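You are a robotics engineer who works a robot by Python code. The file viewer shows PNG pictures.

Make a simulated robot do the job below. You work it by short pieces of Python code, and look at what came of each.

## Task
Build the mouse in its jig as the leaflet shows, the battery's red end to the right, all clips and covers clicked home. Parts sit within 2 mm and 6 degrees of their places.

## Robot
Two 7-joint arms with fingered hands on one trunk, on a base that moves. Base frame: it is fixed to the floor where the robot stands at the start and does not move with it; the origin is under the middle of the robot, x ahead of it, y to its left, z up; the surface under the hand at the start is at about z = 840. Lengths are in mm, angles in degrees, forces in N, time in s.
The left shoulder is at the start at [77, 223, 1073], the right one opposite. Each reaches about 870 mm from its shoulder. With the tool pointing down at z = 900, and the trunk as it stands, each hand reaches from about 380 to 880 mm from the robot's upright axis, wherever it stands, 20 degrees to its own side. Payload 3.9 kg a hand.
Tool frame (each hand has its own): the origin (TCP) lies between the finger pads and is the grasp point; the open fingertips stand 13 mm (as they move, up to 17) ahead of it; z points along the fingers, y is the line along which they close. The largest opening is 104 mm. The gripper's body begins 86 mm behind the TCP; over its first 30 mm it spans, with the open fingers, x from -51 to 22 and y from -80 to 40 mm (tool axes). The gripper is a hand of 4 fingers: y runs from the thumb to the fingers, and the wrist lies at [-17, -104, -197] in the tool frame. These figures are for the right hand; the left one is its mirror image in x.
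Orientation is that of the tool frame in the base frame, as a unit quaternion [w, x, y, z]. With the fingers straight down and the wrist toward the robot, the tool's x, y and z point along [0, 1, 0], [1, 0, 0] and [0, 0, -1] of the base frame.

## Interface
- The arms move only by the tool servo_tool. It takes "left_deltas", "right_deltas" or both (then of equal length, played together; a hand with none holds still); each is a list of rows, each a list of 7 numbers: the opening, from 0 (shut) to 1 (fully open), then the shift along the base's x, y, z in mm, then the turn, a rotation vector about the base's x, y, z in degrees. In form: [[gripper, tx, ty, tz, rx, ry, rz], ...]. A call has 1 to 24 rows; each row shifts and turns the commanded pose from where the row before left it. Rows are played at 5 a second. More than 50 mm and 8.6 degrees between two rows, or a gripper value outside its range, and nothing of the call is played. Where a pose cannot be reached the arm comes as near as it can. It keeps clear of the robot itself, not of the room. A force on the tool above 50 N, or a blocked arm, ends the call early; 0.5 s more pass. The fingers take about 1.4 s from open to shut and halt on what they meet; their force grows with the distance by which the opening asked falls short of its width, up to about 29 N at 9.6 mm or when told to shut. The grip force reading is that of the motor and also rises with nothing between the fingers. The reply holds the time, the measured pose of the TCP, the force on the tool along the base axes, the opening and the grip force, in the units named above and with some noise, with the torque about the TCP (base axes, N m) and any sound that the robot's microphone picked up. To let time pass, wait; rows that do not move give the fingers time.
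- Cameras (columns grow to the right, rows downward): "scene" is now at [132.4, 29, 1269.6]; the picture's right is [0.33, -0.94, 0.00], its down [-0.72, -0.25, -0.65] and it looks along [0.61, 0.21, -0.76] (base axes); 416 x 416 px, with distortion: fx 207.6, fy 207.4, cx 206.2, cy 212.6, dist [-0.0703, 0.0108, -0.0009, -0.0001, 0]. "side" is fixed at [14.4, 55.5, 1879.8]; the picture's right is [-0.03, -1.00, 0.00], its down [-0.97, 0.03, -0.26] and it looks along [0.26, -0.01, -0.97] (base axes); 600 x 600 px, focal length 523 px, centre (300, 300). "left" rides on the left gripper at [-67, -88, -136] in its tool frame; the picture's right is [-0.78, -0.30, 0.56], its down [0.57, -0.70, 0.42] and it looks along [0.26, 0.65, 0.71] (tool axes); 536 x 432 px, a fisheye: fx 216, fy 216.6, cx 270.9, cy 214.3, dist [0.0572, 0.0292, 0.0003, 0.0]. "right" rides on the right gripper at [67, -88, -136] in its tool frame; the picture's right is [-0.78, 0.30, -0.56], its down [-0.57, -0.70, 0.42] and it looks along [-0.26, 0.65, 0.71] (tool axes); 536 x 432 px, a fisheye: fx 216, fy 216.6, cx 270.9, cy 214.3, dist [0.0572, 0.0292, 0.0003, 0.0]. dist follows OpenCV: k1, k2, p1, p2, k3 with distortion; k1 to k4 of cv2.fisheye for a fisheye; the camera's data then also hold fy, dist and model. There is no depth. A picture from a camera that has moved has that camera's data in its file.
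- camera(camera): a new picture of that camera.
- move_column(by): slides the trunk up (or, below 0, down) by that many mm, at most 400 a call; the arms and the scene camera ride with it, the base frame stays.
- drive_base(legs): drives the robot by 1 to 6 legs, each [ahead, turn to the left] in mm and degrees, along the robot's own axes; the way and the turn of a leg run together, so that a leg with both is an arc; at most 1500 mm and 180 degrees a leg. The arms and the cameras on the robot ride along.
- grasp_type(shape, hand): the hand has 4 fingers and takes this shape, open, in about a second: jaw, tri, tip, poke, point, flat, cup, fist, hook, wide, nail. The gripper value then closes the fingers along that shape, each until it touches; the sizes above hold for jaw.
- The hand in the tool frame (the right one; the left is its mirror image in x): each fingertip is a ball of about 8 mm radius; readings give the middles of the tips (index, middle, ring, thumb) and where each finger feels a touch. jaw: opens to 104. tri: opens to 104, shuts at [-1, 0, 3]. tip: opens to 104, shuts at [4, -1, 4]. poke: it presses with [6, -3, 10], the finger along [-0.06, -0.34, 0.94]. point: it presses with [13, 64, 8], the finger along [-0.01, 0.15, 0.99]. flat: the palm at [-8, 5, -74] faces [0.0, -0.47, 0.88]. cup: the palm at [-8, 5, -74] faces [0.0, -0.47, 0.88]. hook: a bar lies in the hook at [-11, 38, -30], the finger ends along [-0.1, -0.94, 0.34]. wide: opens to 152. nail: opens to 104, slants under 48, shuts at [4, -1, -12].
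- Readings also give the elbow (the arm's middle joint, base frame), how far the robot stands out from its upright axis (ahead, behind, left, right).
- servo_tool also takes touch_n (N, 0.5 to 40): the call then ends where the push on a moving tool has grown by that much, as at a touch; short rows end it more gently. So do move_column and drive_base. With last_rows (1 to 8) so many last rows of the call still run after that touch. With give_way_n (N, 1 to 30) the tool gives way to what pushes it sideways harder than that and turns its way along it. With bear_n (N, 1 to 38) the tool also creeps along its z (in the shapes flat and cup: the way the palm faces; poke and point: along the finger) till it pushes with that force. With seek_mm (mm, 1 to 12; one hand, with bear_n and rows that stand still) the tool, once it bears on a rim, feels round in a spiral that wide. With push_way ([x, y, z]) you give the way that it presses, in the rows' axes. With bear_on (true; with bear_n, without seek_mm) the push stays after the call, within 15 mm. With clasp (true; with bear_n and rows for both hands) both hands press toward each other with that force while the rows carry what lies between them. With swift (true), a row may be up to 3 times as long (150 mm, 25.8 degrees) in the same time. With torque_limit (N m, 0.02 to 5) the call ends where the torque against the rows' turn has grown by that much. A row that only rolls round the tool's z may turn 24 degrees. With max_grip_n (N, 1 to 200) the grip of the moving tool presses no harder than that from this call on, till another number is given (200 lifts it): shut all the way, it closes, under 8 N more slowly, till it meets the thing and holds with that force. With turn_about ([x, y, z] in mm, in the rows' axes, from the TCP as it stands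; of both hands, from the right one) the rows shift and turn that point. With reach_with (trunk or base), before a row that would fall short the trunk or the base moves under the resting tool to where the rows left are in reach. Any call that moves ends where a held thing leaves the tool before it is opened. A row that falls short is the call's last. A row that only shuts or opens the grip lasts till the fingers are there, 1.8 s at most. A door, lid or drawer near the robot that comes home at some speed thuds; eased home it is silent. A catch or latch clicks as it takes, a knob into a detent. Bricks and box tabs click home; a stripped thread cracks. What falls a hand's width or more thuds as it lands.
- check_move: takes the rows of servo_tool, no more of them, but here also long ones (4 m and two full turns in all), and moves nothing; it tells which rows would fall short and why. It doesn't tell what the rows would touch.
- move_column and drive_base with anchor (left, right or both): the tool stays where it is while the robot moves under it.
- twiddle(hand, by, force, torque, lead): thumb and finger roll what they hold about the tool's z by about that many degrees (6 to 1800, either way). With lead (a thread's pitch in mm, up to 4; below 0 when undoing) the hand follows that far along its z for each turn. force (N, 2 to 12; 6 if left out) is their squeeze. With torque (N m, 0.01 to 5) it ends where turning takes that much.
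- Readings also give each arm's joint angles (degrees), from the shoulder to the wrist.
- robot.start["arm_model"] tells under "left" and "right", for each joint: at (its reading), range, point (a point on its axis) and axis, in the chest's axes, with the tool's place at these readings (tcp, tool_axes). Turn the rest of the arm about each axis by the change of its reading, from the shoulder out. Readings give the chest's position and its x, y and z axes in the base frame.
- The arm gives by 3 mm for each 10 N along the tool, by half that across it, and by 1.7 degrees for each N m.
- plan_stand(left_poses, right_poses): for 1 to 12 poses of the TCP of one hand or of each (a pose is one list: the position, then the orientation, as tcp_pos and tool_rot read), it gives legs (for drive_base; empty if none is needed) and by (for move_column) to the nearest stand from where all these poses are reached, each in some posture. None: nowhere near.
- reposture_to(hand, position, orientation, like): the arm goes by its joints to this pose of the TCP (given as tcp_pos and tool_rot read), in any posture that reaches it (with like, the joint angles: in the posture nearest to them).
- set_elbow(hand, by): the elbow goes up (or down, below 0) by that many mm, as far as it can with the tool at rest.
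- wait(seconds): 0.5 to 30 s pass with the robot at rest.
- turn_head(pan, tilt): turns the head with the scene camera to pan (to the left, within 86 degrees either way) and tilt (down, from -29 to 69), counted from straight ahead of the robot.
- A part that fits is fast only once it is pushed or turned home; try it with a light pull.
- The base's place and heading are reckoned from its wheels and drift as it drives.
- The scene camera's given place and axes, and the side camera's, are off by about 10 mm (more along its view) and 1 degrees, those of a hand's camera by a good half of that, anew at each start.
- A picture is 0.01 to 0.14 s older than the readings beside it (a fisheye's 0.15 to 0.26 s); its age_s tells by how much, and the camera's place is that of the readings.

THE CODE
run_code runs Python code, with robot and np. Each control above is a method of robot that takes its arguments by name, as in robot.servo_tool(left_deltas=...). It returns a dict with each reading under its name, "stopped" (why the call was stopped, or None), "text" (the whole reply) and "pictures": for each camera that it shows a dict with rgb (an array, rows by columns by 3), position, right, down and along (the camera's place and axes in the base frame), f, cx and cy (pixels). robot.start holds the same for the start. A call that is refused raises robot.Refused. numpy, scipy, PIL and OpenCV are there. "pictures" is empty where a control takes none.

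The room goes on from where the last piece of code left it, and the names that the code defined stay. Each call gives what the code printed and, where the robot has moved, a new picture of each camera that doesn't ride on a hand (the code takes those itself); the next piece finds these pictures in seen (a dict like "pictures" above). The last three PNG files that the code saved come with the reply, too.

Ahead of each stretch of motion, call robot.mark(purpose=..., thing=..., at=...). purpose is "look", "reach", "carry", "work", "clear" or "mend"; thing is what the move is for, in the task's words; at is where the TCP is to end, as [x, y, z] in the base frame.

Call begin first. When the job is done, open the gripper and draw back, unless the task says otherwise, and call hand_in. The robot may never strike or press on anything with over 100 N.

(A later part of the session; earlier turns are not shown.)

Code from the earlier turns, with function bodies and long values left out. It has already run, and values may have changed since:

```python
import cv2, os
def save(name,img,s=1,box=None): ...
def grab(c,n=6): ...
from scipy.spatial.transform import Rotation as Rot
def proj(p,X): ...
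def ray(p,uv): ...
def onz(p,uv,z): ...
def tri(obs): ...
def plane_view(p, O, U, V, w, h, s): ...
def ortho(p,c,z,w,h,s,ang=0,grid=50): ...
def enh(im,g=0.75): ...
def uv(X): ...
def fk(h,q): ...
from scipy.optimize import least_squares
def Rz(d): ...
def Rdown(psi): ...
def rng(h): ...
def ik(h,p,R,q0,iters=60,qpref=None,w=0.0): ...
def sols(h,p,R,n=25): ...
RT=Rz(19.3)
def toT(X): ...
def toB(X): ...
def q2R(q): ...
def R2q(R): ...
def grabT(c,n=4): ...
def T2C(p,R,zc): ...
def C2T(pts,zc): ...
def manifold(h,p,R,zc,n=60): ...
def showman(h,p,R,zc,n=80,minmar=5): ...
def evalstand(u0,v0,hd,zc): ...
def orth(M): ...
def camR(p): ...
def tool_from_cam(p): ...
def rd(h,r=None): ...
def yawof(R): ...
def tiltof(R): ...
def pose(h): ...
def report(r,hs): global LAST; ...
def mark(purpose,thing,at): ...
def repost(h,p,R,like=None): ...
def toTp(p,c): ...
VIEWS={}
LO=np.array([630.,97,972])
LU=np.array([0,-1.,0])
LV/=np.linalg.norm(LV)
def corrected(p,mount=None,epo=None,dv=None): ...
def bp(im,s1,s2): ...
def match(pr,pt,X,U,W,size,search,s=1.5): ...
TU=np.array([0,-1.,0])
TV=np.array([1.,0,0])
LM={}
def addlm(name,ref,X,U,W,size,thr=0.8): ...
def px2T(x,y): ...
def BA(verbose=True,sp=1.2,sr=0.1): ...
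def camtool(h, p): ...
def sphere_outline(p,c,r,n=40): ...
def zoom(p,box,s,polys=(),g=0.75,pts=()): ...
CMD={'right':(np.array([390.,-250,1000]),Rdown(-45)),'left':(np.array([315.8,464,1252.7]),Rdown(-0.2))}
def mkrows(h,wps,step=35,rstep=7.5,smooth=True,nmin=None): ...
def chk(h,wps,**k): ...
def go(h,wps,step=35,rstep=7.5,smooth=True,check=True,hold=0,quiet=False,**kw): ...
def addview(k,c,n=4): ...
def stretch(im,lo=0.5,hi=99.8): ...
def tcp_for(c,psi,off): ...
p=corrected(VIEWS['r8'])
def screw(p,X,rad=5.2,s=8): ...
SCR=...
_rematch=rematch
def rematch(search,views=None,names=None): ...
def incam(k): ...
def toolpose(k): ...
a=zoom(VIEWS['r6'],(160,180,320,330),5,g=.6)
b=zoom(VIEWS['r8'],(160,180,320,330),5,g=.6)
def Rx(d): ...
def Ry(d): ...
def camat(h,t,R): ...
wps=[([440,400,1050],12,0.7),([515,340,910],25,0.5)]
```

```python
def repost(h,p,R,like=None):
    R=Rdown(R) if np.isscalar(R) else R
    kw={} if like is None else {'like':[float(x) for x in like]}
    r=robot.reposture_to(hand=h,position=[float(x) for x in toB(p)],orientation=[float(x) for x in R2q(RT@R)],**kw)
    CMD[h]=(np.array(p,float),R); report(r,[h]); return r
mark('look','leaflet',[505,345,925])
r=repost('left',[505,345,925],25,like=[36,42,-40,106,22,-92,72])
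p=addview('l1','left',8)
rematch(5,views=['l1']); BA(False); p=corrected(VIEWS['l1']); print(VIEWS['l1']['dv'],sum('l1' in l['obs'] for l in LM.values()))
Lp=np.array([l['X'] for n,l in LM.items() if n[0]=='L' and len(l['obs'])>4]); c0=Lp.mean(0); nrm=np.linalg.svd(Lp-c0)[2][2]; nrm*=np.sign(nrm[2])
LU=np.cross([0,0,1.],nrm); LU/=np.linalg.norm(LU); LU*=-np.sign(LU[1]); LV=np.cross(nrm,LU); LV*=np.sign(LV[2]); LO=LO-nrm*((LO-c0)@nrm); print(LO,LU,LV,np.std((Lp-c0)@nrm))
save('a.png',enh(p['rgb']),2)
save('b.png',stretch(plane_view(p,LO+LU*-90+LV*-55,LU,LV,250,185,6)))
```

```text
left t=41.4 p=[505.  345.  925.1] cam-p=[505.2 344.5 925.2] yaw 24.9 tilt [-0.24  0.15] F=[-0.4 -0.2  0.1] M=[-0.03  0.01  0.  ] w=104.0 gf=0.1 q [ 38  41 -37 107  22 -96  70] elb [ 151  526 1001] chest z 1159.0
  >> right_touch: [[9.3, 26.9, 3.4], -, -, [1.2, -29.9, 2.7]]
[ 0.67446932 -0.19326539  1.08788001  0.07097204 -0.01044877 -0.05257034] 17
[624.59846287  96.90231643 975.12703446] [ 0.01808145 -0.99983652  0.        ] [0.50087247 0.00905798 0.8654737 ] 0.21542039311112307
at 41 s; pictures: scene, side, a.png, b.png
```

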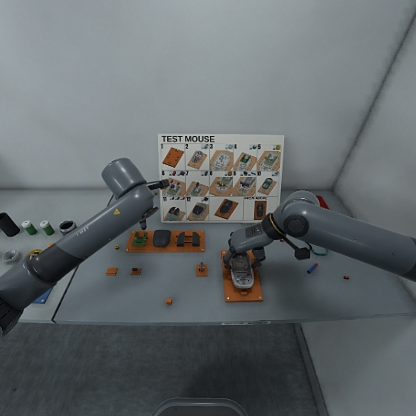

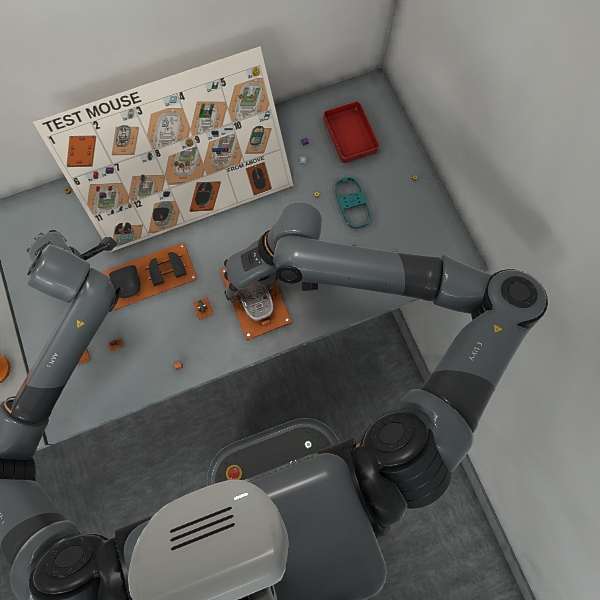

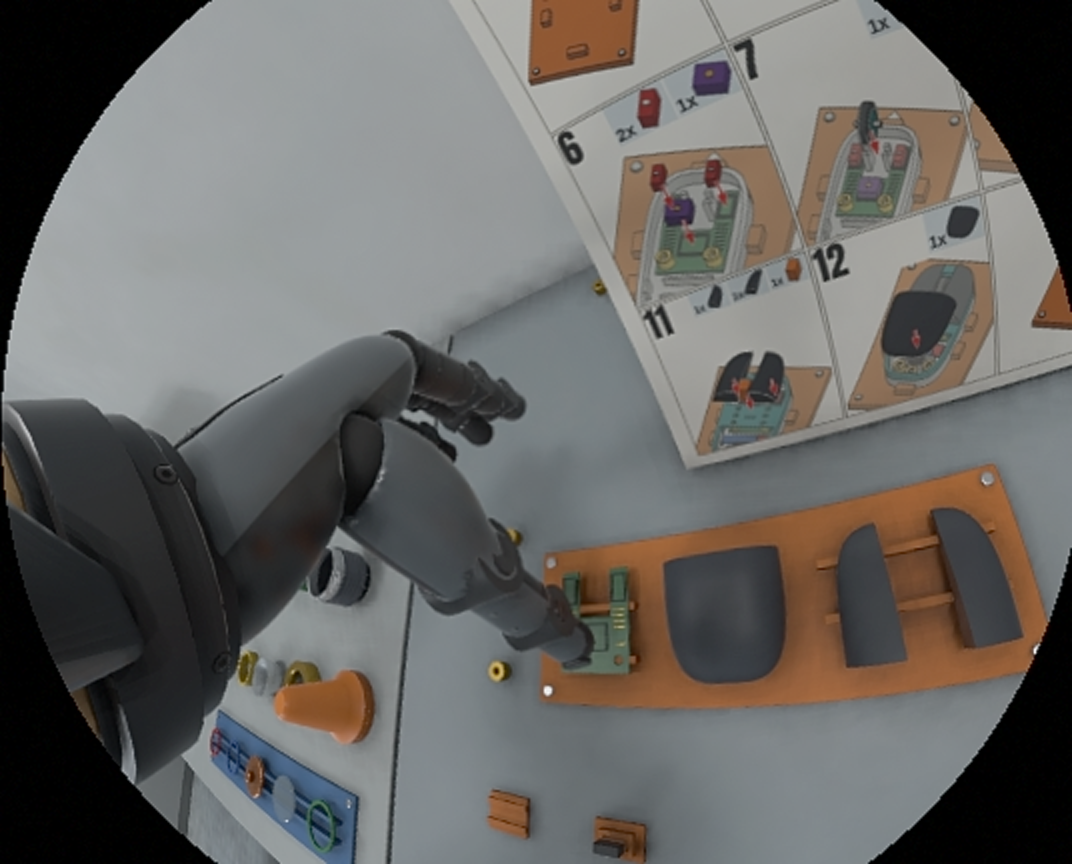

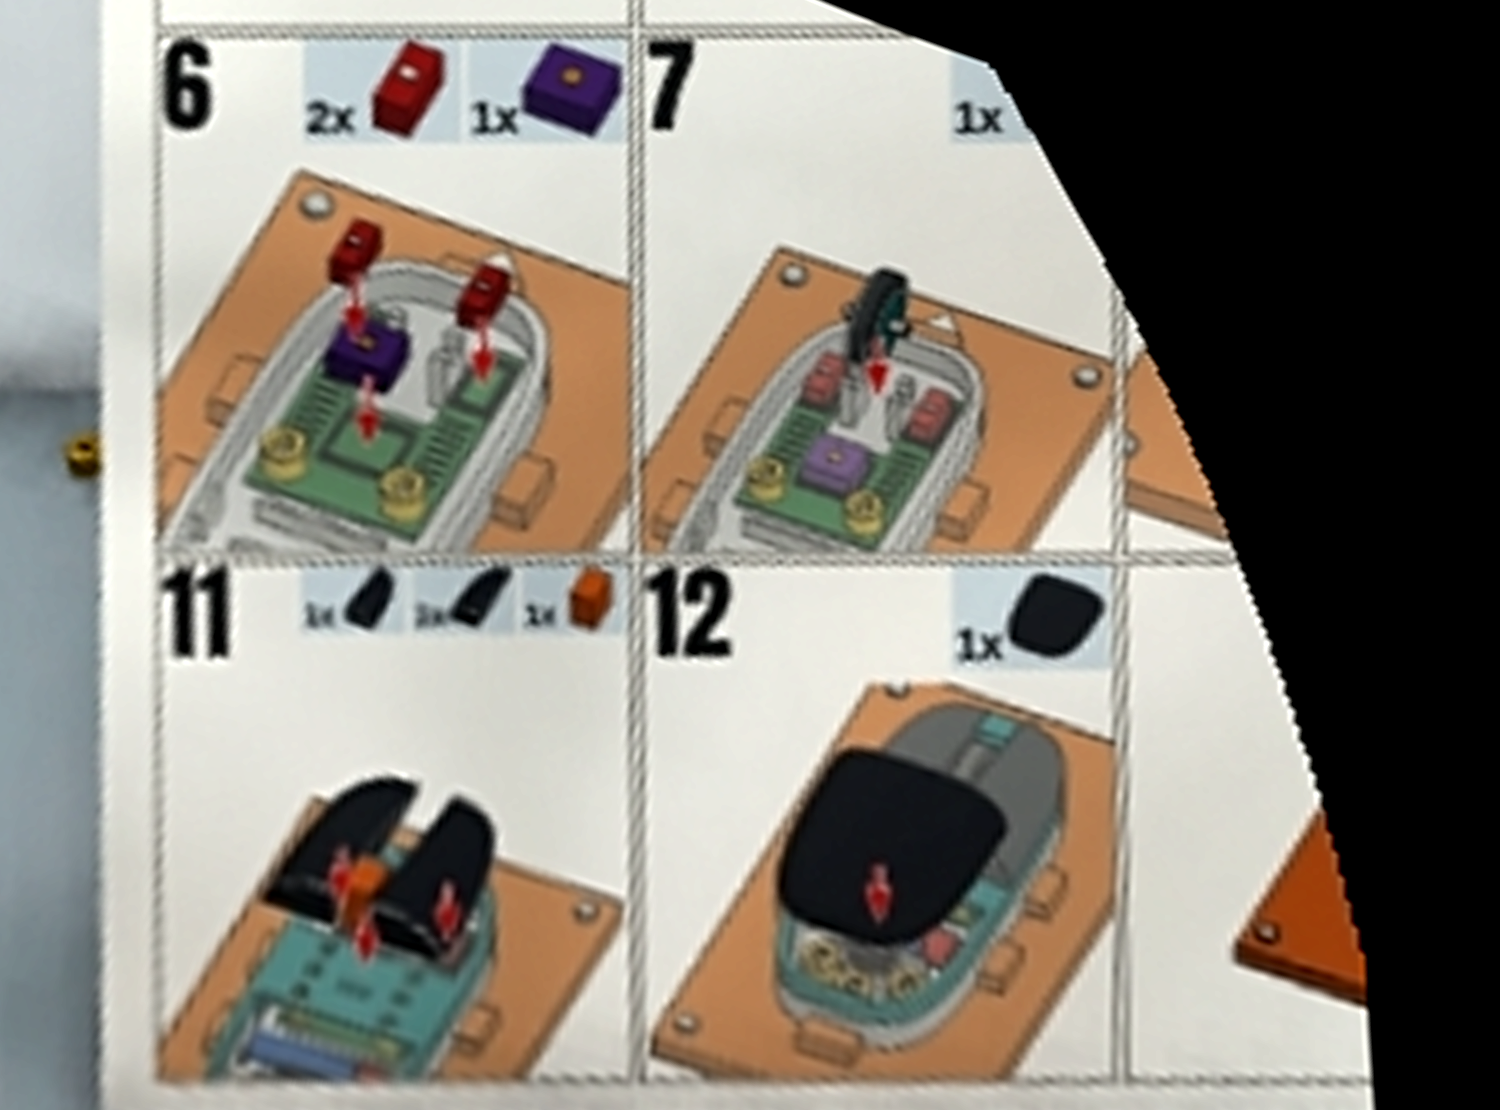

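```python
OBS_L=(np.array([365.,195,915]),Ry(-20)@Rdown(0))
mark('look','bottom shell over the jig',OBS_L[0])
r=go('left',[(OBS_L[0],OBS_L[1],0.5)])
p=addview('l2','left',6)
rematch(5,views=['l2']); BA(False); p=corrected(VIEWS['l2']); print(VIEWS['l2']['dv'],[n for n,l in LM.items() if 'l2' in l['obs']])
save('a.png',enh(p['rgb']),2)
save('b.png',zoom(p,(370,130,536,300),6,g=.7))
```

```text
left t=43.3 p=[363.1 195.5 915.9] cam-p=[364.  194.5 917.2] yaw 0.1 tilt [19.88  0.18] F=[-1.2 -0.1  0.9] M=[ 0.01  0.02 -0.02] w=49.3 gf=0.1 q [ 28  41 -62 134 -12 -91  75] elb [102 525 964] chest z 1159.6
  >> right_touch: [[8.3, 27.0, 4.2], -, -, [1.5, -29.4, 2.7]]
  >> left joints allow a turn about the tool's z of: [290.0, -60.0]
   cmd [365. 195. 915.] out [450.0, 535.0]
[-0.79197458  0.17097566 -0.59615766 -0.04921272 -0.06925568 -0.04434013] ['L0_4', 'L0_5', 'L0_6', 'L1_2', 'L1_3', 'L1_4', 'L1_5', 'L1_6', 'L2_0', 'L2_1', 'L2_2', 'L2_3', 'L2_4', 'L2_5', 'L2_6', 'L3_0', 'L3_1', 'L3_2', 'L3_3', 'L3_4', 'L3_5', 'L3_6', 'L4_0', 'L4_1', 'L4_2', 'L4_3', 'L4_4', 'L4_5', 'L4_6', 'L5_0', 'L5_1', 'L5_2', 'L5_3', 'L5_4', 'L5_5', 'L6_2', 'L6_3', 'L6_4', 'L6_5', 'L7_2', 'L7_3', 'L7_4', 'L7_5', 'L8_3', 'L8_4', 'L8_5', 'L9_3', 'L9_4', 'L9_5', 'lens', 'sNL', 'tNR']
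at 43 s; pictures: scene, side, a.png, b.png
```

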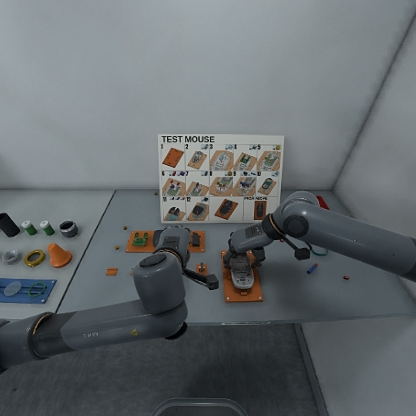

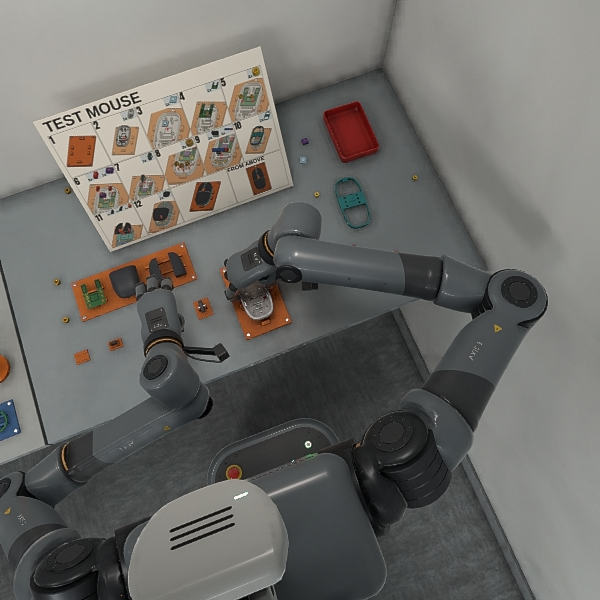

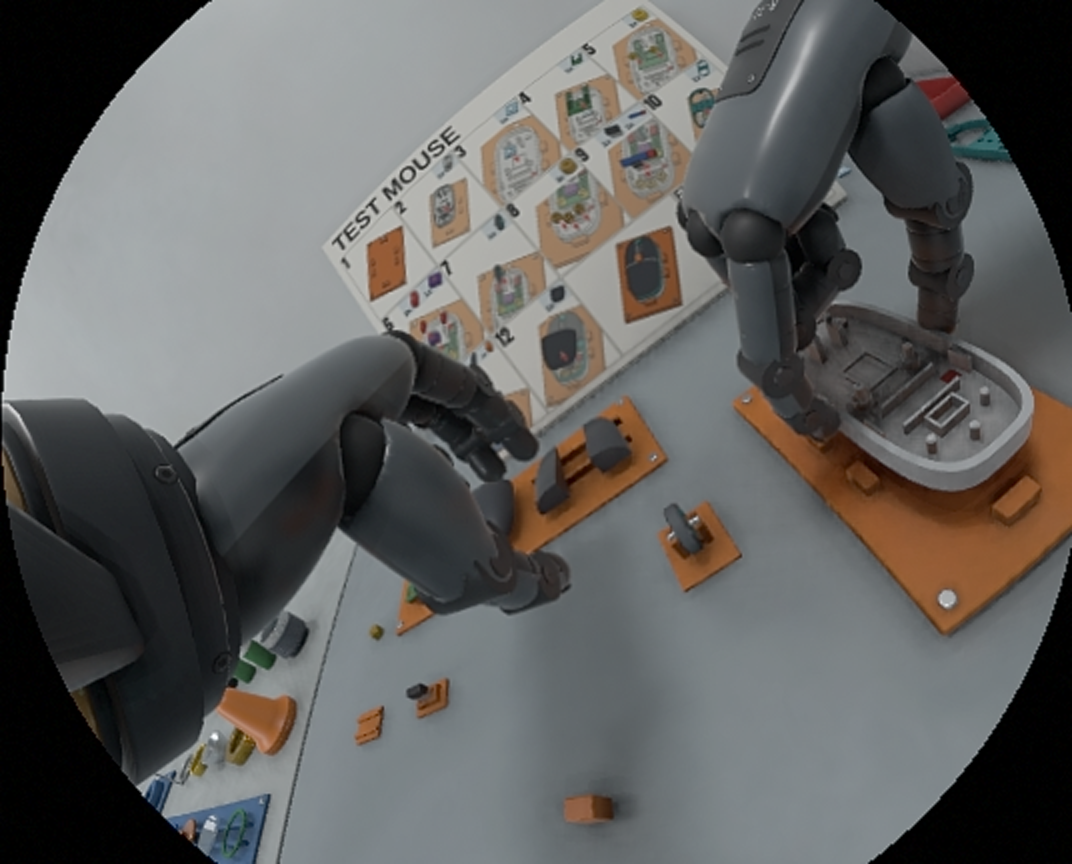

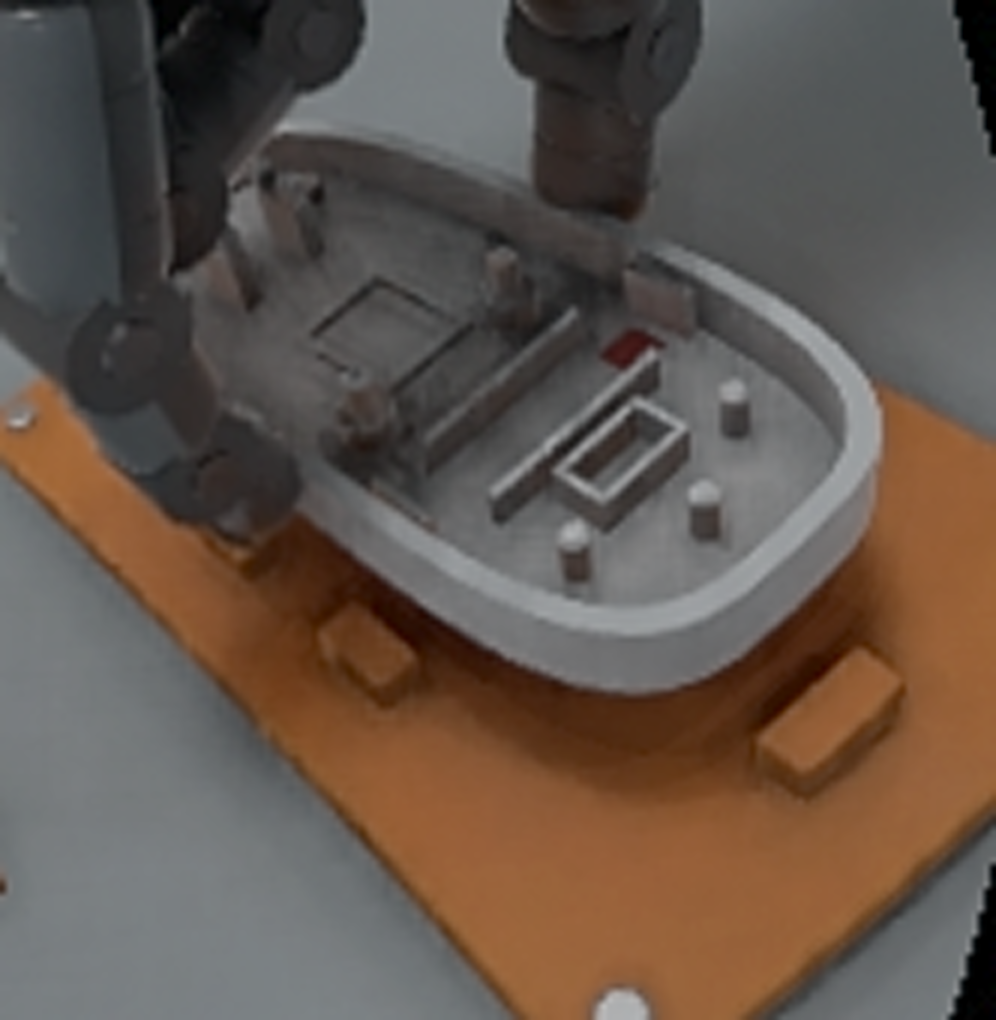

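```python
from scipy.ndimage import map_coordinates, gaussian_filter
def chan(p,ch):
    im=p['rgb'].astype(float)
    if callable(ch): return ch(im)
    return {'y':lambda:im.mean(2),'o':lambda:im[...,0]-im[...,2],'g':lambda:im[...,1]-(im[...,0]+im[...,2])/2,'b':lambda:im[...,2],'r':lambda:im[...,0]-im[...,1],'t':lambda:(im[...,1]+im[...,2])/2-im[...,0]}[ch]()
def edge_search(img,uv,nrm,rng_,sign,minstr=3):
    ts=np.arange(-rng_-1,rng_+1.01,0.125); tg=np.c_[-nrm[:,1],nrm[:,0]]; prof=0
    for o in (-.7,0,.7):
        pts=uv[:,None,:]+ts[None,:,None]*nrm[:,None,:]+o*tg[:,None,:]
        prof=prof+map_coordinates(img,[pts[...,1],pts[...,0]],order=3,mode='nearest')/3
    g=(prof[:,8:]-prof[:,:-8]); tt=(ts[8:]+ts[:-8])/2
    g=np.abs(g) if sign==0 else g*sign
    k=np.argmax(g*np.exp(-.5*(tt/(1.5*rng_))**2),1); st=g[np.arange(len(k)),k]
    ok=(k>0)&(k<len(tt)-1)&(st>minstr)
    return tt[k],ok,st
def edgefit(fun,x0,prior_x,prior_s,iters=(3,2,1.5,1),verbose=True,sig=0.3):
    # fun(x) -> list of (view, pts Nx3, outward pts Nx3, tangent pts Nx3, channel, sign)
    x=np.array(x0,float); cache={}
    for rg in iters:
        T=[]
        for p,X,Xo,Xt,ch,sg in fun(x):
            key=(id(p['rgb']),ch)
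            if key not in cache: cache[key]=chan(p,ch)
            uv_=proj(p,X); tg=proj(p,Xt)-uv_; tg/=np.linalg.norm(tg,axis=1,keepdims=True)+1e-9; n=np.c_[tg[:,1],-tg[:,0]]
            n*=np.sign(((proj(p,Xo)-uv_)*n).sum(1))[:,None]
            d,ok,st=edge_search(cache[key],uv_,n,rg,sg); T.append((uv_+d[:,None]*n,n,ok))
        def res(x):
            o=[(((proj(e[0],e[1])-t[0])*t[1]).sum(1))[t[2]]/sig for e,t in zip(fun(x),T)]
            o=np.concatenate(o); o=np.sign(o)*np.sqrt(np.log1p(o**2))
            return np.r_[o*0.7,(x-prior_x)/prior_s]
        s=least_squares(res,x,x_scale=np.minimum(prior_s,1)); x=s.x
    sd=np.sqrt(np.diag(np.linalg.inv(s.jac.T@s.jac)))
    if verbose:
        print('x',np.round(x,2),'\nsd',np.round(sd,2))
        print('edges',[(int(t[2].sum()),len(t[2]),round(float(np.median(np.abs((((proj(e[0],e[1])-t[0])*t[1]).sum(1))[t[2]]))),2) if t[2].any() else None) for e,t in zip(fun(x),T)])
    return x
def sup(t,a,b,n):
    c,s=np.cos(t),np.sin(t); r=(np.abs(c/a)**n+np.abs(s/b)**n)**(-1/n); return np.c_[r*c,r*s]
def rimpts(a,b,n,z,sel=None,N=160):
    t=np.linspace(0,2*np.pi,2000,endpoint=False); q=sup(t,60,29,4); L=np.r_[0,np.cumsum(np.linalg.norm(np.diff(q,axis=0),axis=1))]; t=np.interp(np.linspace(0,L[-1],N,endpoint=False),L,t)
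    if sel is not None: q=sup(t,60,29,4); t=t[sel(q[:,0],q[:,1])]
    q=sup(t,a,b,n); q2=sup(t+1e-3,a,b,n); tg=q2-q; tg/=np.linalg.norm(tg,axis=1,keepdims=True); o=np.c_[tg[:,1],-tg[:,0]]
    f=lambda w:np.c_[w,np.full(len(w),z)]
    return f(q),f(q+o),f(q+tg)
def Rrpy(yaw,pitch=0,roll=0): return Rz(yaw)@Ry(pitch)@Rx(roll)
def xf(x,P_): return np.asarray(P_)@Rrpy(*x[3:6]).T+x[:3]
C={k:corrected(VIEWS[k]) for k in ['r3','r4','r5']}
sels={'r3':lambda f,l:(f<35)|((l<-15)&(f<52))|((l>22)&(f<45)),'r4':lambda f,l:(f<-3)|((l>20)&(f<35)),'r5':lambda f,l:(f<-12)}
def fun(x):
    out=[]
    for i,k in enumerate(['r3','r4','r5']):
        po=np.r_[x[6+2*i:8+2*i],840.4,x[12],0,0]
        out.append((C[k],*[xf(po,w) for w in rimpts(x[0],x[1],x[2],x[5],sels[k])],'y',-1))
        out.append((C[k],*[xf(po,w) for w in rimpts(x[0]-x[3],x[1]-x[3],x[4],x[5],sels[k])],'y',1))
    return out
x0=np.array([60,29.3,3.8,3.3,3.8,12,393.5,-336.6,394.5,-336.3,394,-335.8,180])
xs=edgefit(fun,x0,x0,np.array([3,3,2,2,2,.3,2,2,2,2,2,2,2]))
def overlay(fun,x,p,box,s=5,g=.65,extra=()):
    return zoom(p,box,s,list(extra),g,pts=[]) if fun is None else dots(zoom(p,box,s,list(extra),g),box,s,[proj(e[0],e[1]) for e in fun(x) if e[0]['rgb'] is p['rgb']])
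def dots(im,box,s,L):
    for P_ in L:
        for q in P_: cv2.circle(im,tuple(np.round(((q-box[:2]+.5)*s-.5)*16).astype(int).tolist()),14,(0,255,0),-1,cv2.LINE_AA,4)
    return im
save('a.png',overlay(fun,xs,C['r3'],(90,200,290,370),6))
```

```text
x [  60.22   29.32    3.56    3.22    3.6    12.03  393.77 -336.65  394.15 -336.31  394.12 -336.09  179.95] 
sd [0.2  0.07 0.03 0.04 0.03 0.29 0.16 0.07 0.21 0.14 0.21 0.18 0.05]
edges [(129, 129, 0.12), (129, 129, 0.01), (96, 96, 0.12), (96, 96, 0.12), (68, 68, 0.01), (68, 68, 0.0)]
at 43 s; pictures: a.png
```

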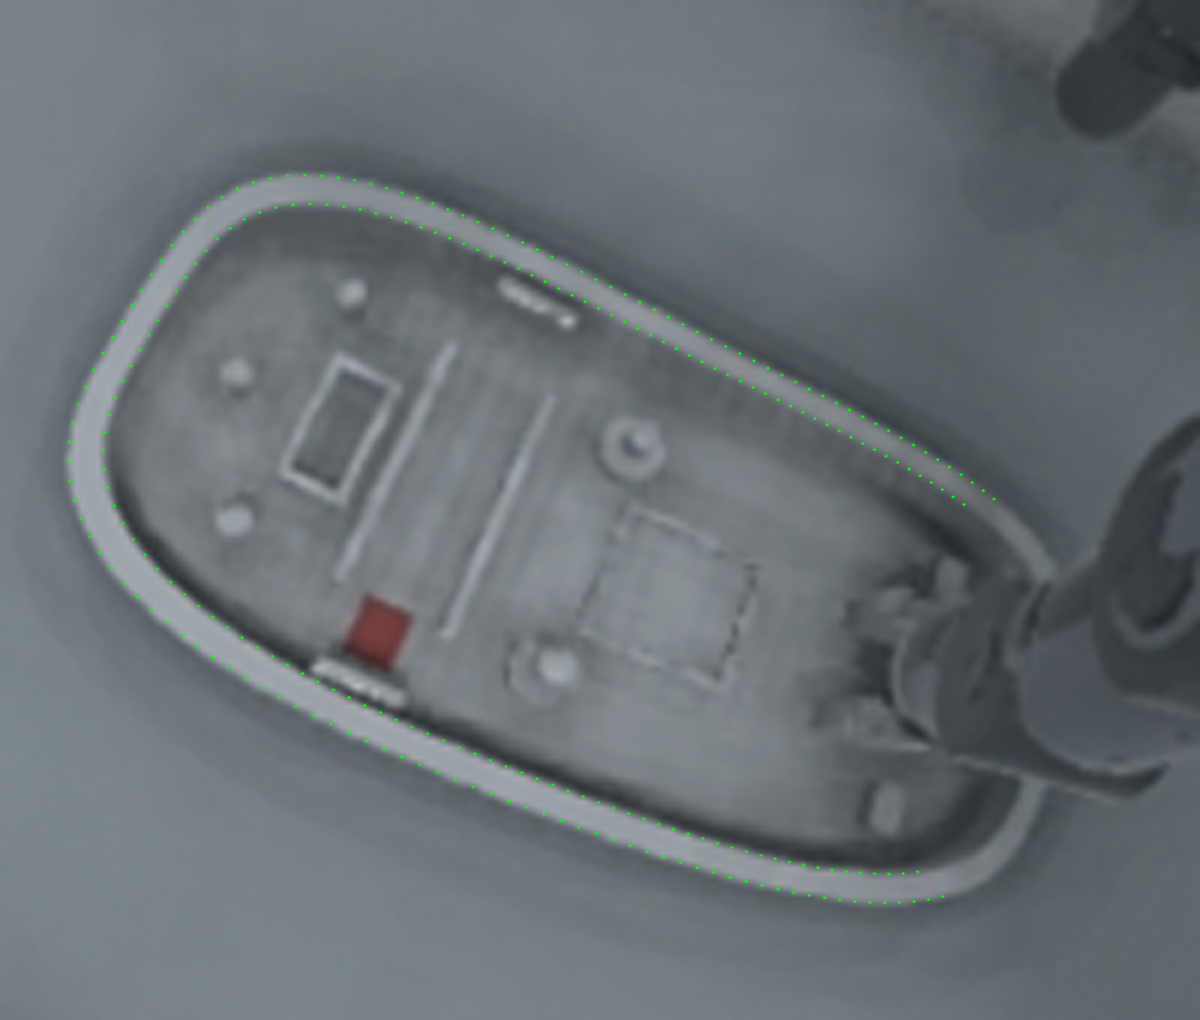

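```python
addview('r9','right',6); rematch(4,views=['r9']); BA(False)
def seg(a,b,out,step=2.0,trim=1.0):
    a=np.array(a,float); b=np.array(b,float); L=np.linalg.norm(b-a); t=(b-a)/L; n=max(2,int((L-2*trim)/step)+1)
    X=a+np.linspace(trim,L-trim,n)[:,None]*t; return X,X+np.array(out,float),X+t
def shifted(p,d,rv=None):
    q=dict(p); q['position']=p['position']+d
    if rv is not None: q['right'],q['down'],q['along']=(Rot.from_rotvec(np.radians(rv)).as_matrix()@camR(p)).T
    return q
def orange(p,X):
    uv_=proj(p,X); im=p['rgb'].astype(float); H,W=im.shape[:2]
    c=np.stack([map_coordinates(im[...,i],[uv_[:,1],uv_[:,0]],order=1,cval=0) for i in range(3)],1)
    return (c[:,0]-c[:,2])/(c[:,0]+c[:,2]+1), c.mean(1)
def plate_edges(p,po,A,B,H,masks=None,key=None):
    out=[]; cam=Rrpy(*po[3:6]).T@(p['position']-po[:3])
    for j,(a,b,o) in enumerate([((A,-B),(A,B),(1,0)),((-A,-B),(-A,B),(-1,0)),((-A,B),(A,B),(0,1)),((-A,-B),(A,-B),(0,-1))]):
        z=-H if (cam[:2]-np.array(a))@np.array(o)>0 else 0
        X,Xo,Xt=[xf(po,w) for w in seg((*a,z),(*b,z),(*o,0),1e9 if False else (2*B if j<2 else 2*A)/40.3,3)]
        X,Xo,Xt=[xf(po,w) for w in (lambda q:(q,q+[*o,0],q+[abs(o[1]),abs(o[0]),0]))(np.linspace((*a,z),(*b,z),44)[2:-2])]
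        if (key,j) not in masks:
            qi,bi=orange(p,X-(Xo-X)*3); qo,bo=orange(p,X+(Xo-X)*4); masks[key,j]=(qi>.3)&(qo<.12)&(bo>55)&(bo<170)
        m=masks[key,j]
        if m.sum()>2: out.append((p,X[m],Xo[m],Xt[m],'o',-1))
    return out
ks=['l2','r9','0right','0left','0side','1right']; C={k:corrected(VIEWS[k]) for k in ks}; masks={}
def fun(x):
    out=[]
    for i,k in enumerate(ks): out+=plate_edges(shifted(C[k],x[7+3*i:10+3*i]),np.r_[x[:4],0,0],x[4],x[5],x[6],masks,k)
    return out
x0=np.r_[345.3,36.7,848.5,1,81,49,8,np.zeros(3*len(ks))]
xj=edgefit(fun,x0,x0,np.r_[5,5,5,2,5,5,5,np.full(3*len(ks),.3)])
for n in SCR: print(n,np.round(LM[n]['X'],2),list(LM[n]['obs']))
J=np.r_[xj[:4],0,0]
def orthoJ(p,c,z,w,h,s,po=None,grid=10):
    po=J if po is None else po; R=Rrpy(*po[3:6])
    im=stretch(plane_view(p,xf(po,[c[0],c[1],z]),-R[:,1],R[:,0],w,h,s)).copy()
    if grid:
        for x in np.arange(np.ceil((c[0]-h/2)/grid)*grid,c[0]+h/2,grid):
            r_=int(round((c[0]+h/2-x)*s-.5)); cv2.putText(im,'%g'%x,(2,r_+4),0,.4,(255,255,0),1)
            for y in np.arange(np.ceil((c[1]-w/2)/grid)*grid,c[1]+w/2,grid):
                q=int(round((c[1]+w/2-y)*s-.5)); cv2.drawMarker(im,(q,r_),(255,255,0),cv2.MARKER_CROSS,5,1)
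        for y in np.arange(np.ceil((c[1]-w/2)/grid)*grid,c[1]+w/2,grid):
            q=int((c[1]+w/2-y)*s); cv2.putText(im,'%g'%y,(q-8,12),0,.4,(255,255,0),1)
    return im
save('a.png',np.hstack([orthoJ(shifted(C[k],xj[7+3*i:10+3*i]),(0,0),5,104,170,5) for i,k in enumerate(ks[:3])]))
```

```text
x [345.02  36.84 848.89   1.16  81.84  49.74   2.02   0.14  -0.03  -0.06  -0.08  -0.05   0.1    0.14   0.02   0.03  -0.02   0.08  -0.04  -0.18  -0.02  -0.04   0.     0.01   0.02] 
sd [0.15 0.13 0.32 0.04 0.09 0.07 0.54 0.16 0.18 0.25 0.15 0.16 0.23 0.15 0.18 0.24 0.18 0.16 0.26 0.17 0.15 0.29 0.19 0.15 0.25]
edges [(4, 4, 0.13), (23, 23, 0.01), (40, 40, 0.0), (3, 3, 0.01), (7, 7, 0.13), (39, 39, 0.01), (5, 5, 0.12), (19, 19, 0.0), (33, 33, 0.01), (39, 39, 0.0), (38, 38, 0.01), (40, 40, 0.0), (37, 37, 0.0), (38, 38, 0.01), (40, 40, 0.0), (39, 39, 0.01), (34, 34, 0.01), (40, 40, 0.0), (40, 40, 0.0), (39, 39, 0.01), (29, 29, 0.01), (40, 40, 0.0), (38, 38, 0.0), (39, 39, 0.0)]
sFL [417.94  80.   850.95] ['0side', '0left', '0right']
sFR [419.63  -3.65 851.26] ['0side', '0left', '0right', 'r9']
sNL [270.13  77.16 851.45] ['0scene', '0side', '0left', '0right', '1right', 'r8', 'l2', 'r9']
sNR [271.93  -6.59 851.12] ['0scene', '0side', '0left', '0right', '1right', 'r8', 'r9']
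tFR [505.78 146.79 846.84] ['0side', '0left', 'l1']
tNR [429.6  145.24 847.14] ['0side', '0left', '0right', 'l2']
tFL [503. 381. 844.] []
tNL [429. 380. 844.] ['0side']
at 43 s; pictures: a.png
```

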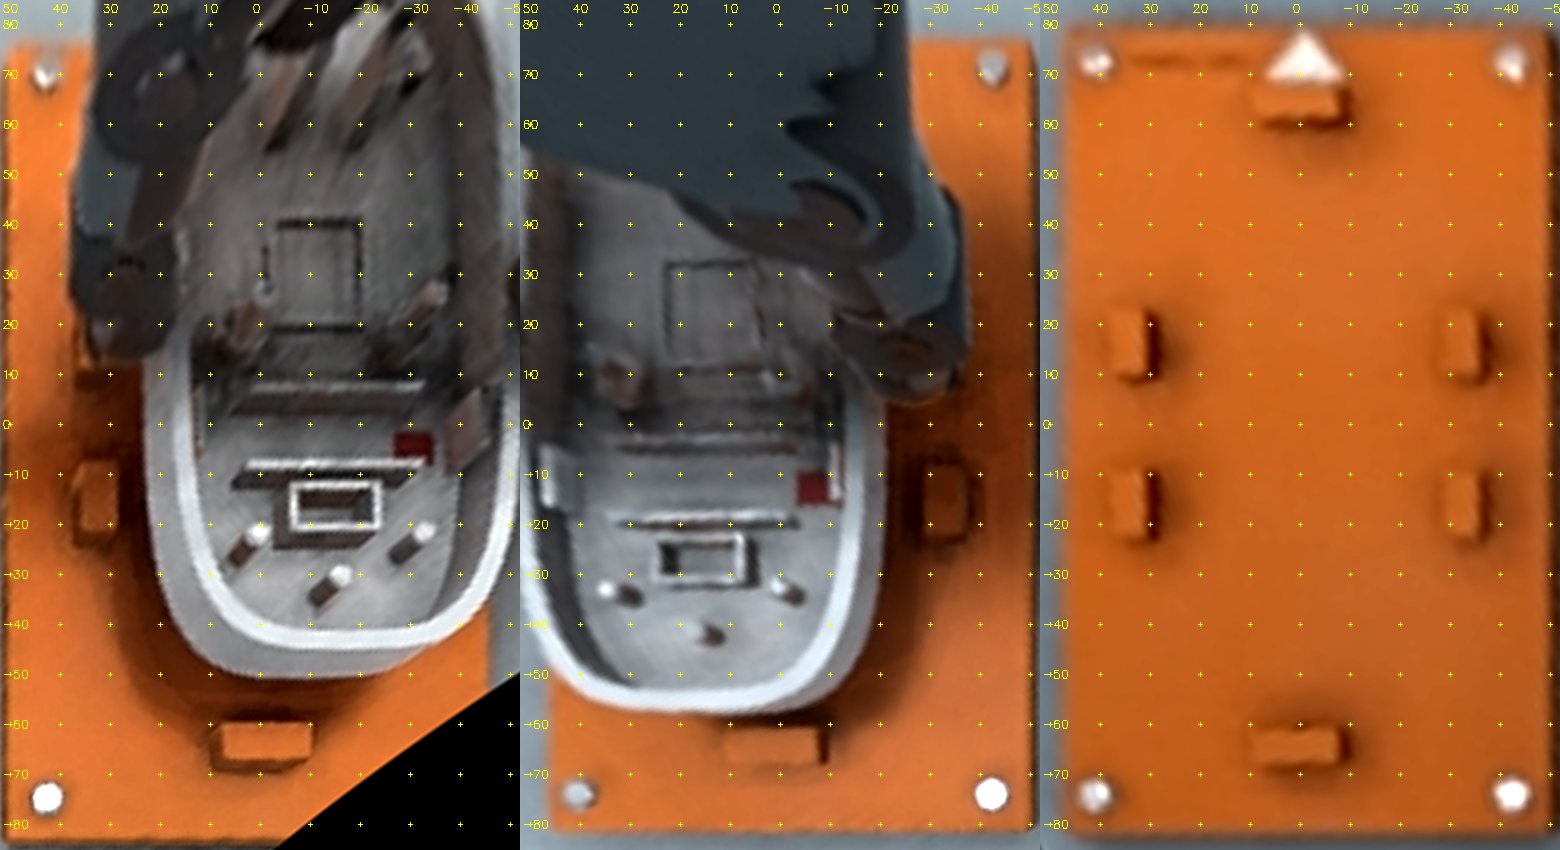

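```python
Cl=shifted(C['l2'],xj[7:10]); Cr=shifted(C['r9'],xj[10:13])
def fun(x):
    po=x[:6]; a,b,n=60.1,29.15,3.56; out=[]
    out.append((Cl,*[xf(po,w) for w in rimpts(a,b,n,12,lambda f,l:(f<-18))],'y',-1))
    out.append((Cl,*[xf(po,w) for w in rimpts(a-3,b-3,3.6,12,lambda f,l:(f<-18))],'y',1))
    out.append((Cl,*[xf(po,w) for w in rimpts(a-x[7],b-x[7],n,x[6],lambda f,l:(f<-15)&(l>-8))],'o',1))
    out.append((Cl,*[xf(po,w) for w in rimpts(a,b,n,12,lambda f,l:(f>15)&(l<-15)&(f<48))],'y',0))
    out.append((Cr,*[xf(po,w) for w in rimpts(a,b,n,12,lambda f,l:(f<-45)&(l>0))],'o',1))
    out.append((Cr,*[xf(po,w) for w in rimpts(a,b,n,12,lambda f,l:(f<-15)&(l<-15))],'y',-1))
    out.append((Cr,*[xf(po,w) for w in rimpts(a-3,b-3,3.6,12,lambda f,l:(f<-20))],'y',1))
    out.append((Cr,*[xf(po,w) for w in rimpts(a-x[7],b-x[7],n,x[6],lambda f,l:(f<-15)&(l<-18))],'o',1))
    out.append((Cr,*[xf(po,w) for w in rimpts(a,b,n,12,lambda f,l:(f>5)&(f<25)&(l>0))],'y',1))
    return out
t,R=toolpose('r9'); x0=np.r_[t+R@[4.7,-1.5,13.9],1,0,0,0,0]; print(x0)
xs=edgefit(fun,x0,x0,np.r_[3,3,3,3,3,3,3,.5],iters=(4,3,2,1.5,1))
print('shell in jig',Rz(-J[3])@(xs[:3]-J[:3]),'yaw',xs[3]-J[3],'in tool',R.T@(xs[:3]-t))
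save('a.png',np.hstack([overlay(fun,xs,Cl,(390,135,530,265),6),overlay(fun,xs,Cr,(170,185,310,315),6)]))
```

```text
[344.2123357   38.6287501  870.94620009   1.           0.           0.           0.           0.        ]
x [346.    39.4  870.63   2.84   1.25   0.39   1.24  -0.09] 
sd [0.06 0.08 0.09 0.15 0.13 0.14 0.48 0.21]
edges [(61, 61, 0.24), (61, 61, 0.25), (37, 37, 0.13), (17, 17, 0.38), (14, 18, 0.13), (24, 25, 0.13), (59, 59, 0.16), (23, 23, 0.12), (10, 10, 0.06)]
shell in jig [ 1.03532766  2.5419401  21.73734741] yaw 1.680218899986927 in tool [ 2.98653008 -0.56792852 14.21232617]
at 43 s; pictures: a.png
```

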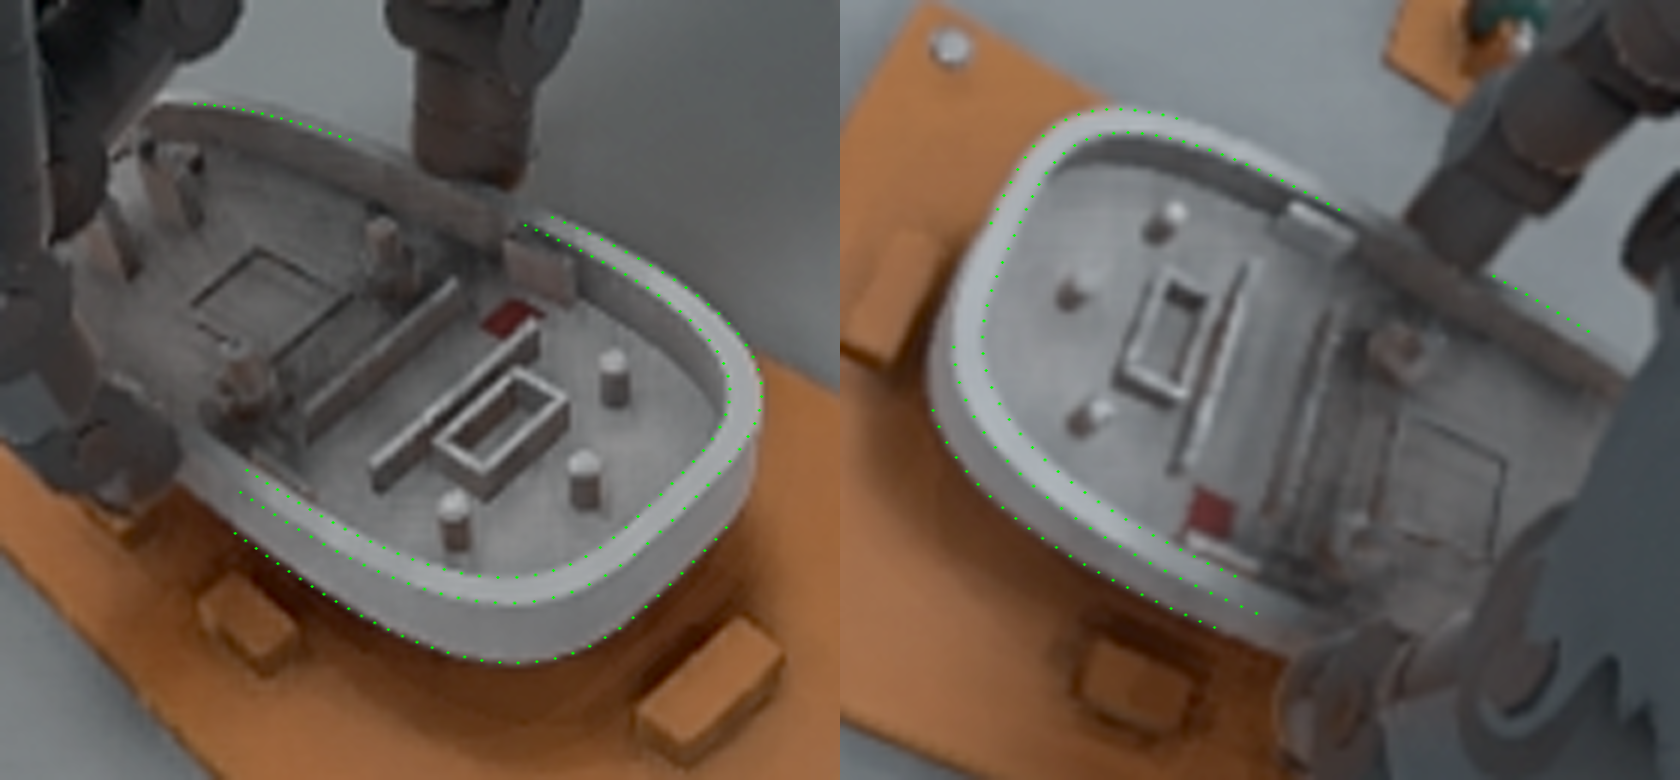

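```python
def retarget(h,cur,des,toolp):
    # cur, des: part pose [x,y,z,yaw,pitch,roll] as seen; toolp: tool position as seen in the same pictures
    dR=Rrpy(*des[3:6])@Rrpy(*cur[3:6]).T; arm=np.asarray(toolp)-cur[:3]
    return CMD[h][0]+(np.asarray(des[:3])-cur[:3])+(dR@arm-arm), dR@CMD[h][1]
def inJ(x): return np.round(np.r_[Rz(-J[3])@(np.asarray(x[:3])-J[:3]),x[3]-J[3],x[4:6]],2)
def fromJ(f,l,z,yaw=0,pitch=0,roll=0): return np.r_[xf(J,[f,l,z]),J[3]+yaw,pitch,roll]
PL=dict(A=xj[4],B=xj[5],H=xj[6])
def jigcam(k,verbose=True):
    # camera of view k, tied to the jig by plate edges and screws
    p=corrected(VIEWS[k]); masks={}
    def fun(x): return plate_edges(shifted(p,x[:3],x[3:6]),J,PL['A'],PL['B'],PL['H'],masks,k)
    x=edgefit(fun,np.zeros(6),np.zeros(6),np.r_[[.7]*3,[.03]*3],iters=(2.5,1.2,1),verbose=False)
    if verbose: print(k,'jig tie',np.round(x,2),[len(e[1]) for e in fun(x)])
    return shifted(p,x[:3],x[3:6])
def quickloc(k,search=4):
    # one new view against the fixed map
    v=VIEWS[k]; v['dv']=np.zeros(6)
    for it in range(2):
        rematch(search if it==0 else 2.5,views=[k]); ns=[n for n,l in LM.items() if k in l['obs'] and len(l['obs'])>2]
        if not ns: break
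        X=np.array([LM[n]['X'] for n in ns]); o=np.array([LM[n]['obs'][k] for n in ns]); w=np.array([1/LM[n].get('sig',0.3) for n in ns])[:,None]
        def res(d):
            e=((proj(corrected(v,dv=d),X)-o)*w).ravel(); return np.r_[np.sign(e)*np.sqrt(4*np.log1p(e**2/4)),d/np.r_[[1.2]*3,[.08]*3]]
        v['dv']=least_squares(res,v['dv']).x
    print(k,'dv',np.round(v['dv'],2),len(ns),[n for n in ns if n[0]!='L'])
def look2(tag,cams=('left','right'),n=5):
    out=[]
    for c in cams:
        k=c[0]+tag; addview(k,c,n); quickloc(k); out.append(jigcam(k))
    return out
pn,Rn=retarget('right',xs[:6],fromJ(0,0,7.5),t)
mark('carry','bottom shell',pn-[0,0,8])
r=go('right',[(pn,Rn,None,6)],smooth=False,hold=1)
Cl,Cr=look2('10')
x0=np.r_[fromJ(0,0,7.5),1.2,0]
def funshell(x):
    po=x[:6]; a,b,n=60.1,29.15,3.56; out=[]
    out.append((Cl,*[xf(po,w) for w in rimpts(a,b,n,12,lambda f,l:(f<-18))],'y',-1))
    out.append((Cl,*[xf(po,w) for w in rimpts(a-3,b-3,3.6,12,lambda f,l:(f<-18))],'y',1))
    out.append((Cl,*[xf(po,w) for w in rimpts(a-x[7],b-x[7],n,x[6],lambda f,l:(f<-27)&(l>12))],'o',1))
    out.append((Cl,*[xf(po,w) for w in rimpts(a,b,n,12,lambda f,l:(f>15)&(l<-15)&(f<48))],'y',0))
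    out.append((Cr,*[xf(po,w) for w in rimpts(a,b,n,12,lambda f,l:(f<-25)&(l>0))],'o',1))
    out.append((Cr,*[xf(po,w) for w in rimpts(a,b,n,12,lambda f,l:(f<-15)&(l<-15))],'y',-1))
    out.append((Cr,*[xf(po,w) for w in rimpts(a-3,b-3,3.6,12,lambda f,l:(f<-20))],'y',1))
    out.append((Cr,*[xf(po,w) for w in rimpts(a-x[7],b-x[7],n,x[6],lambda f,l:(f<-26)&(l<-18))],'o',1))
    out.append((Cr,*[xf(po,w) for w in rimpts(a,b,n,12,lambda f,l:(f>5)&(f<25)&(l>0))],'y',0))
    return out
xs=edgefit(funshell,x0,x0,np.r_[3,3,3,3,3,3,.3,.1],iters=(3,2,1.5,1)); print(inJ(xs))
save('a.png',np.hstack([overlay(funshell,xs,Cl,(390,145,530,275),6),overlay(funshell,xs,Cr,(170,185,310,315),6)]))
```

```text
right t=44.5 p=[347.2  36.8 869.4] cam-p=[347.6  38.  870. ] yaw 82.8 tilt [ 0.9  -0.26] F=[ 0.3  0.1 -0.1] M=[-0.01  0.03  0.  ] w=52.8 gf=10.2 q [ 42  71 -52 126  91 -53 -28] elb [ 108 -321 1107] chest z 1159.6
  >> right_touch: [[9.1, 26.9, 3.5], -, -, [0.9, -28.9, 3.0]]
  >> right joints allow a turn about the tool's z of: [100.0, -170.0]
   cmd [347.5  35.3 871.2] out [450.0, 537.0]
l10 dv [-0.24  0.56 -0.46 -0.06 -0.02 -0.09] 54 ['sNL', 'tNR']
l10 jig tie [ 0.27 -0.07 -0.04 -0.    0.   -0.  ] [4, 21, 40, 17]
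r10 dv [-0.31  0.18  0.98 -0.14 -0.01 -0.06] 10 ['sNL', 'sNR']
r10 jig tie [-0.08  0.11 -0.29 -0.   -0.   -0.  ] [4, 40, 28, 20]
x [344.59  37.76 856.09   0.84   0.37   0.11   1.04  -0.05] 
sd [0.06 0.09 0.11 0.16 0.15 0.15 0.21 0.08]
edges [(61, 61, 0.14), (61, 61, 0.24), (20, 20, 0.13), (17, 17, 0.38), (28, 28, 0.13), (25, 25, 0.13), (59, 59, 0.24), (17, 17, 0.12), (4, 10, 0.06)]
[-0.41  0.93  7.2  -0.32  0.37  0.11]
at 44 s; pictures: scene, side, a.png
```

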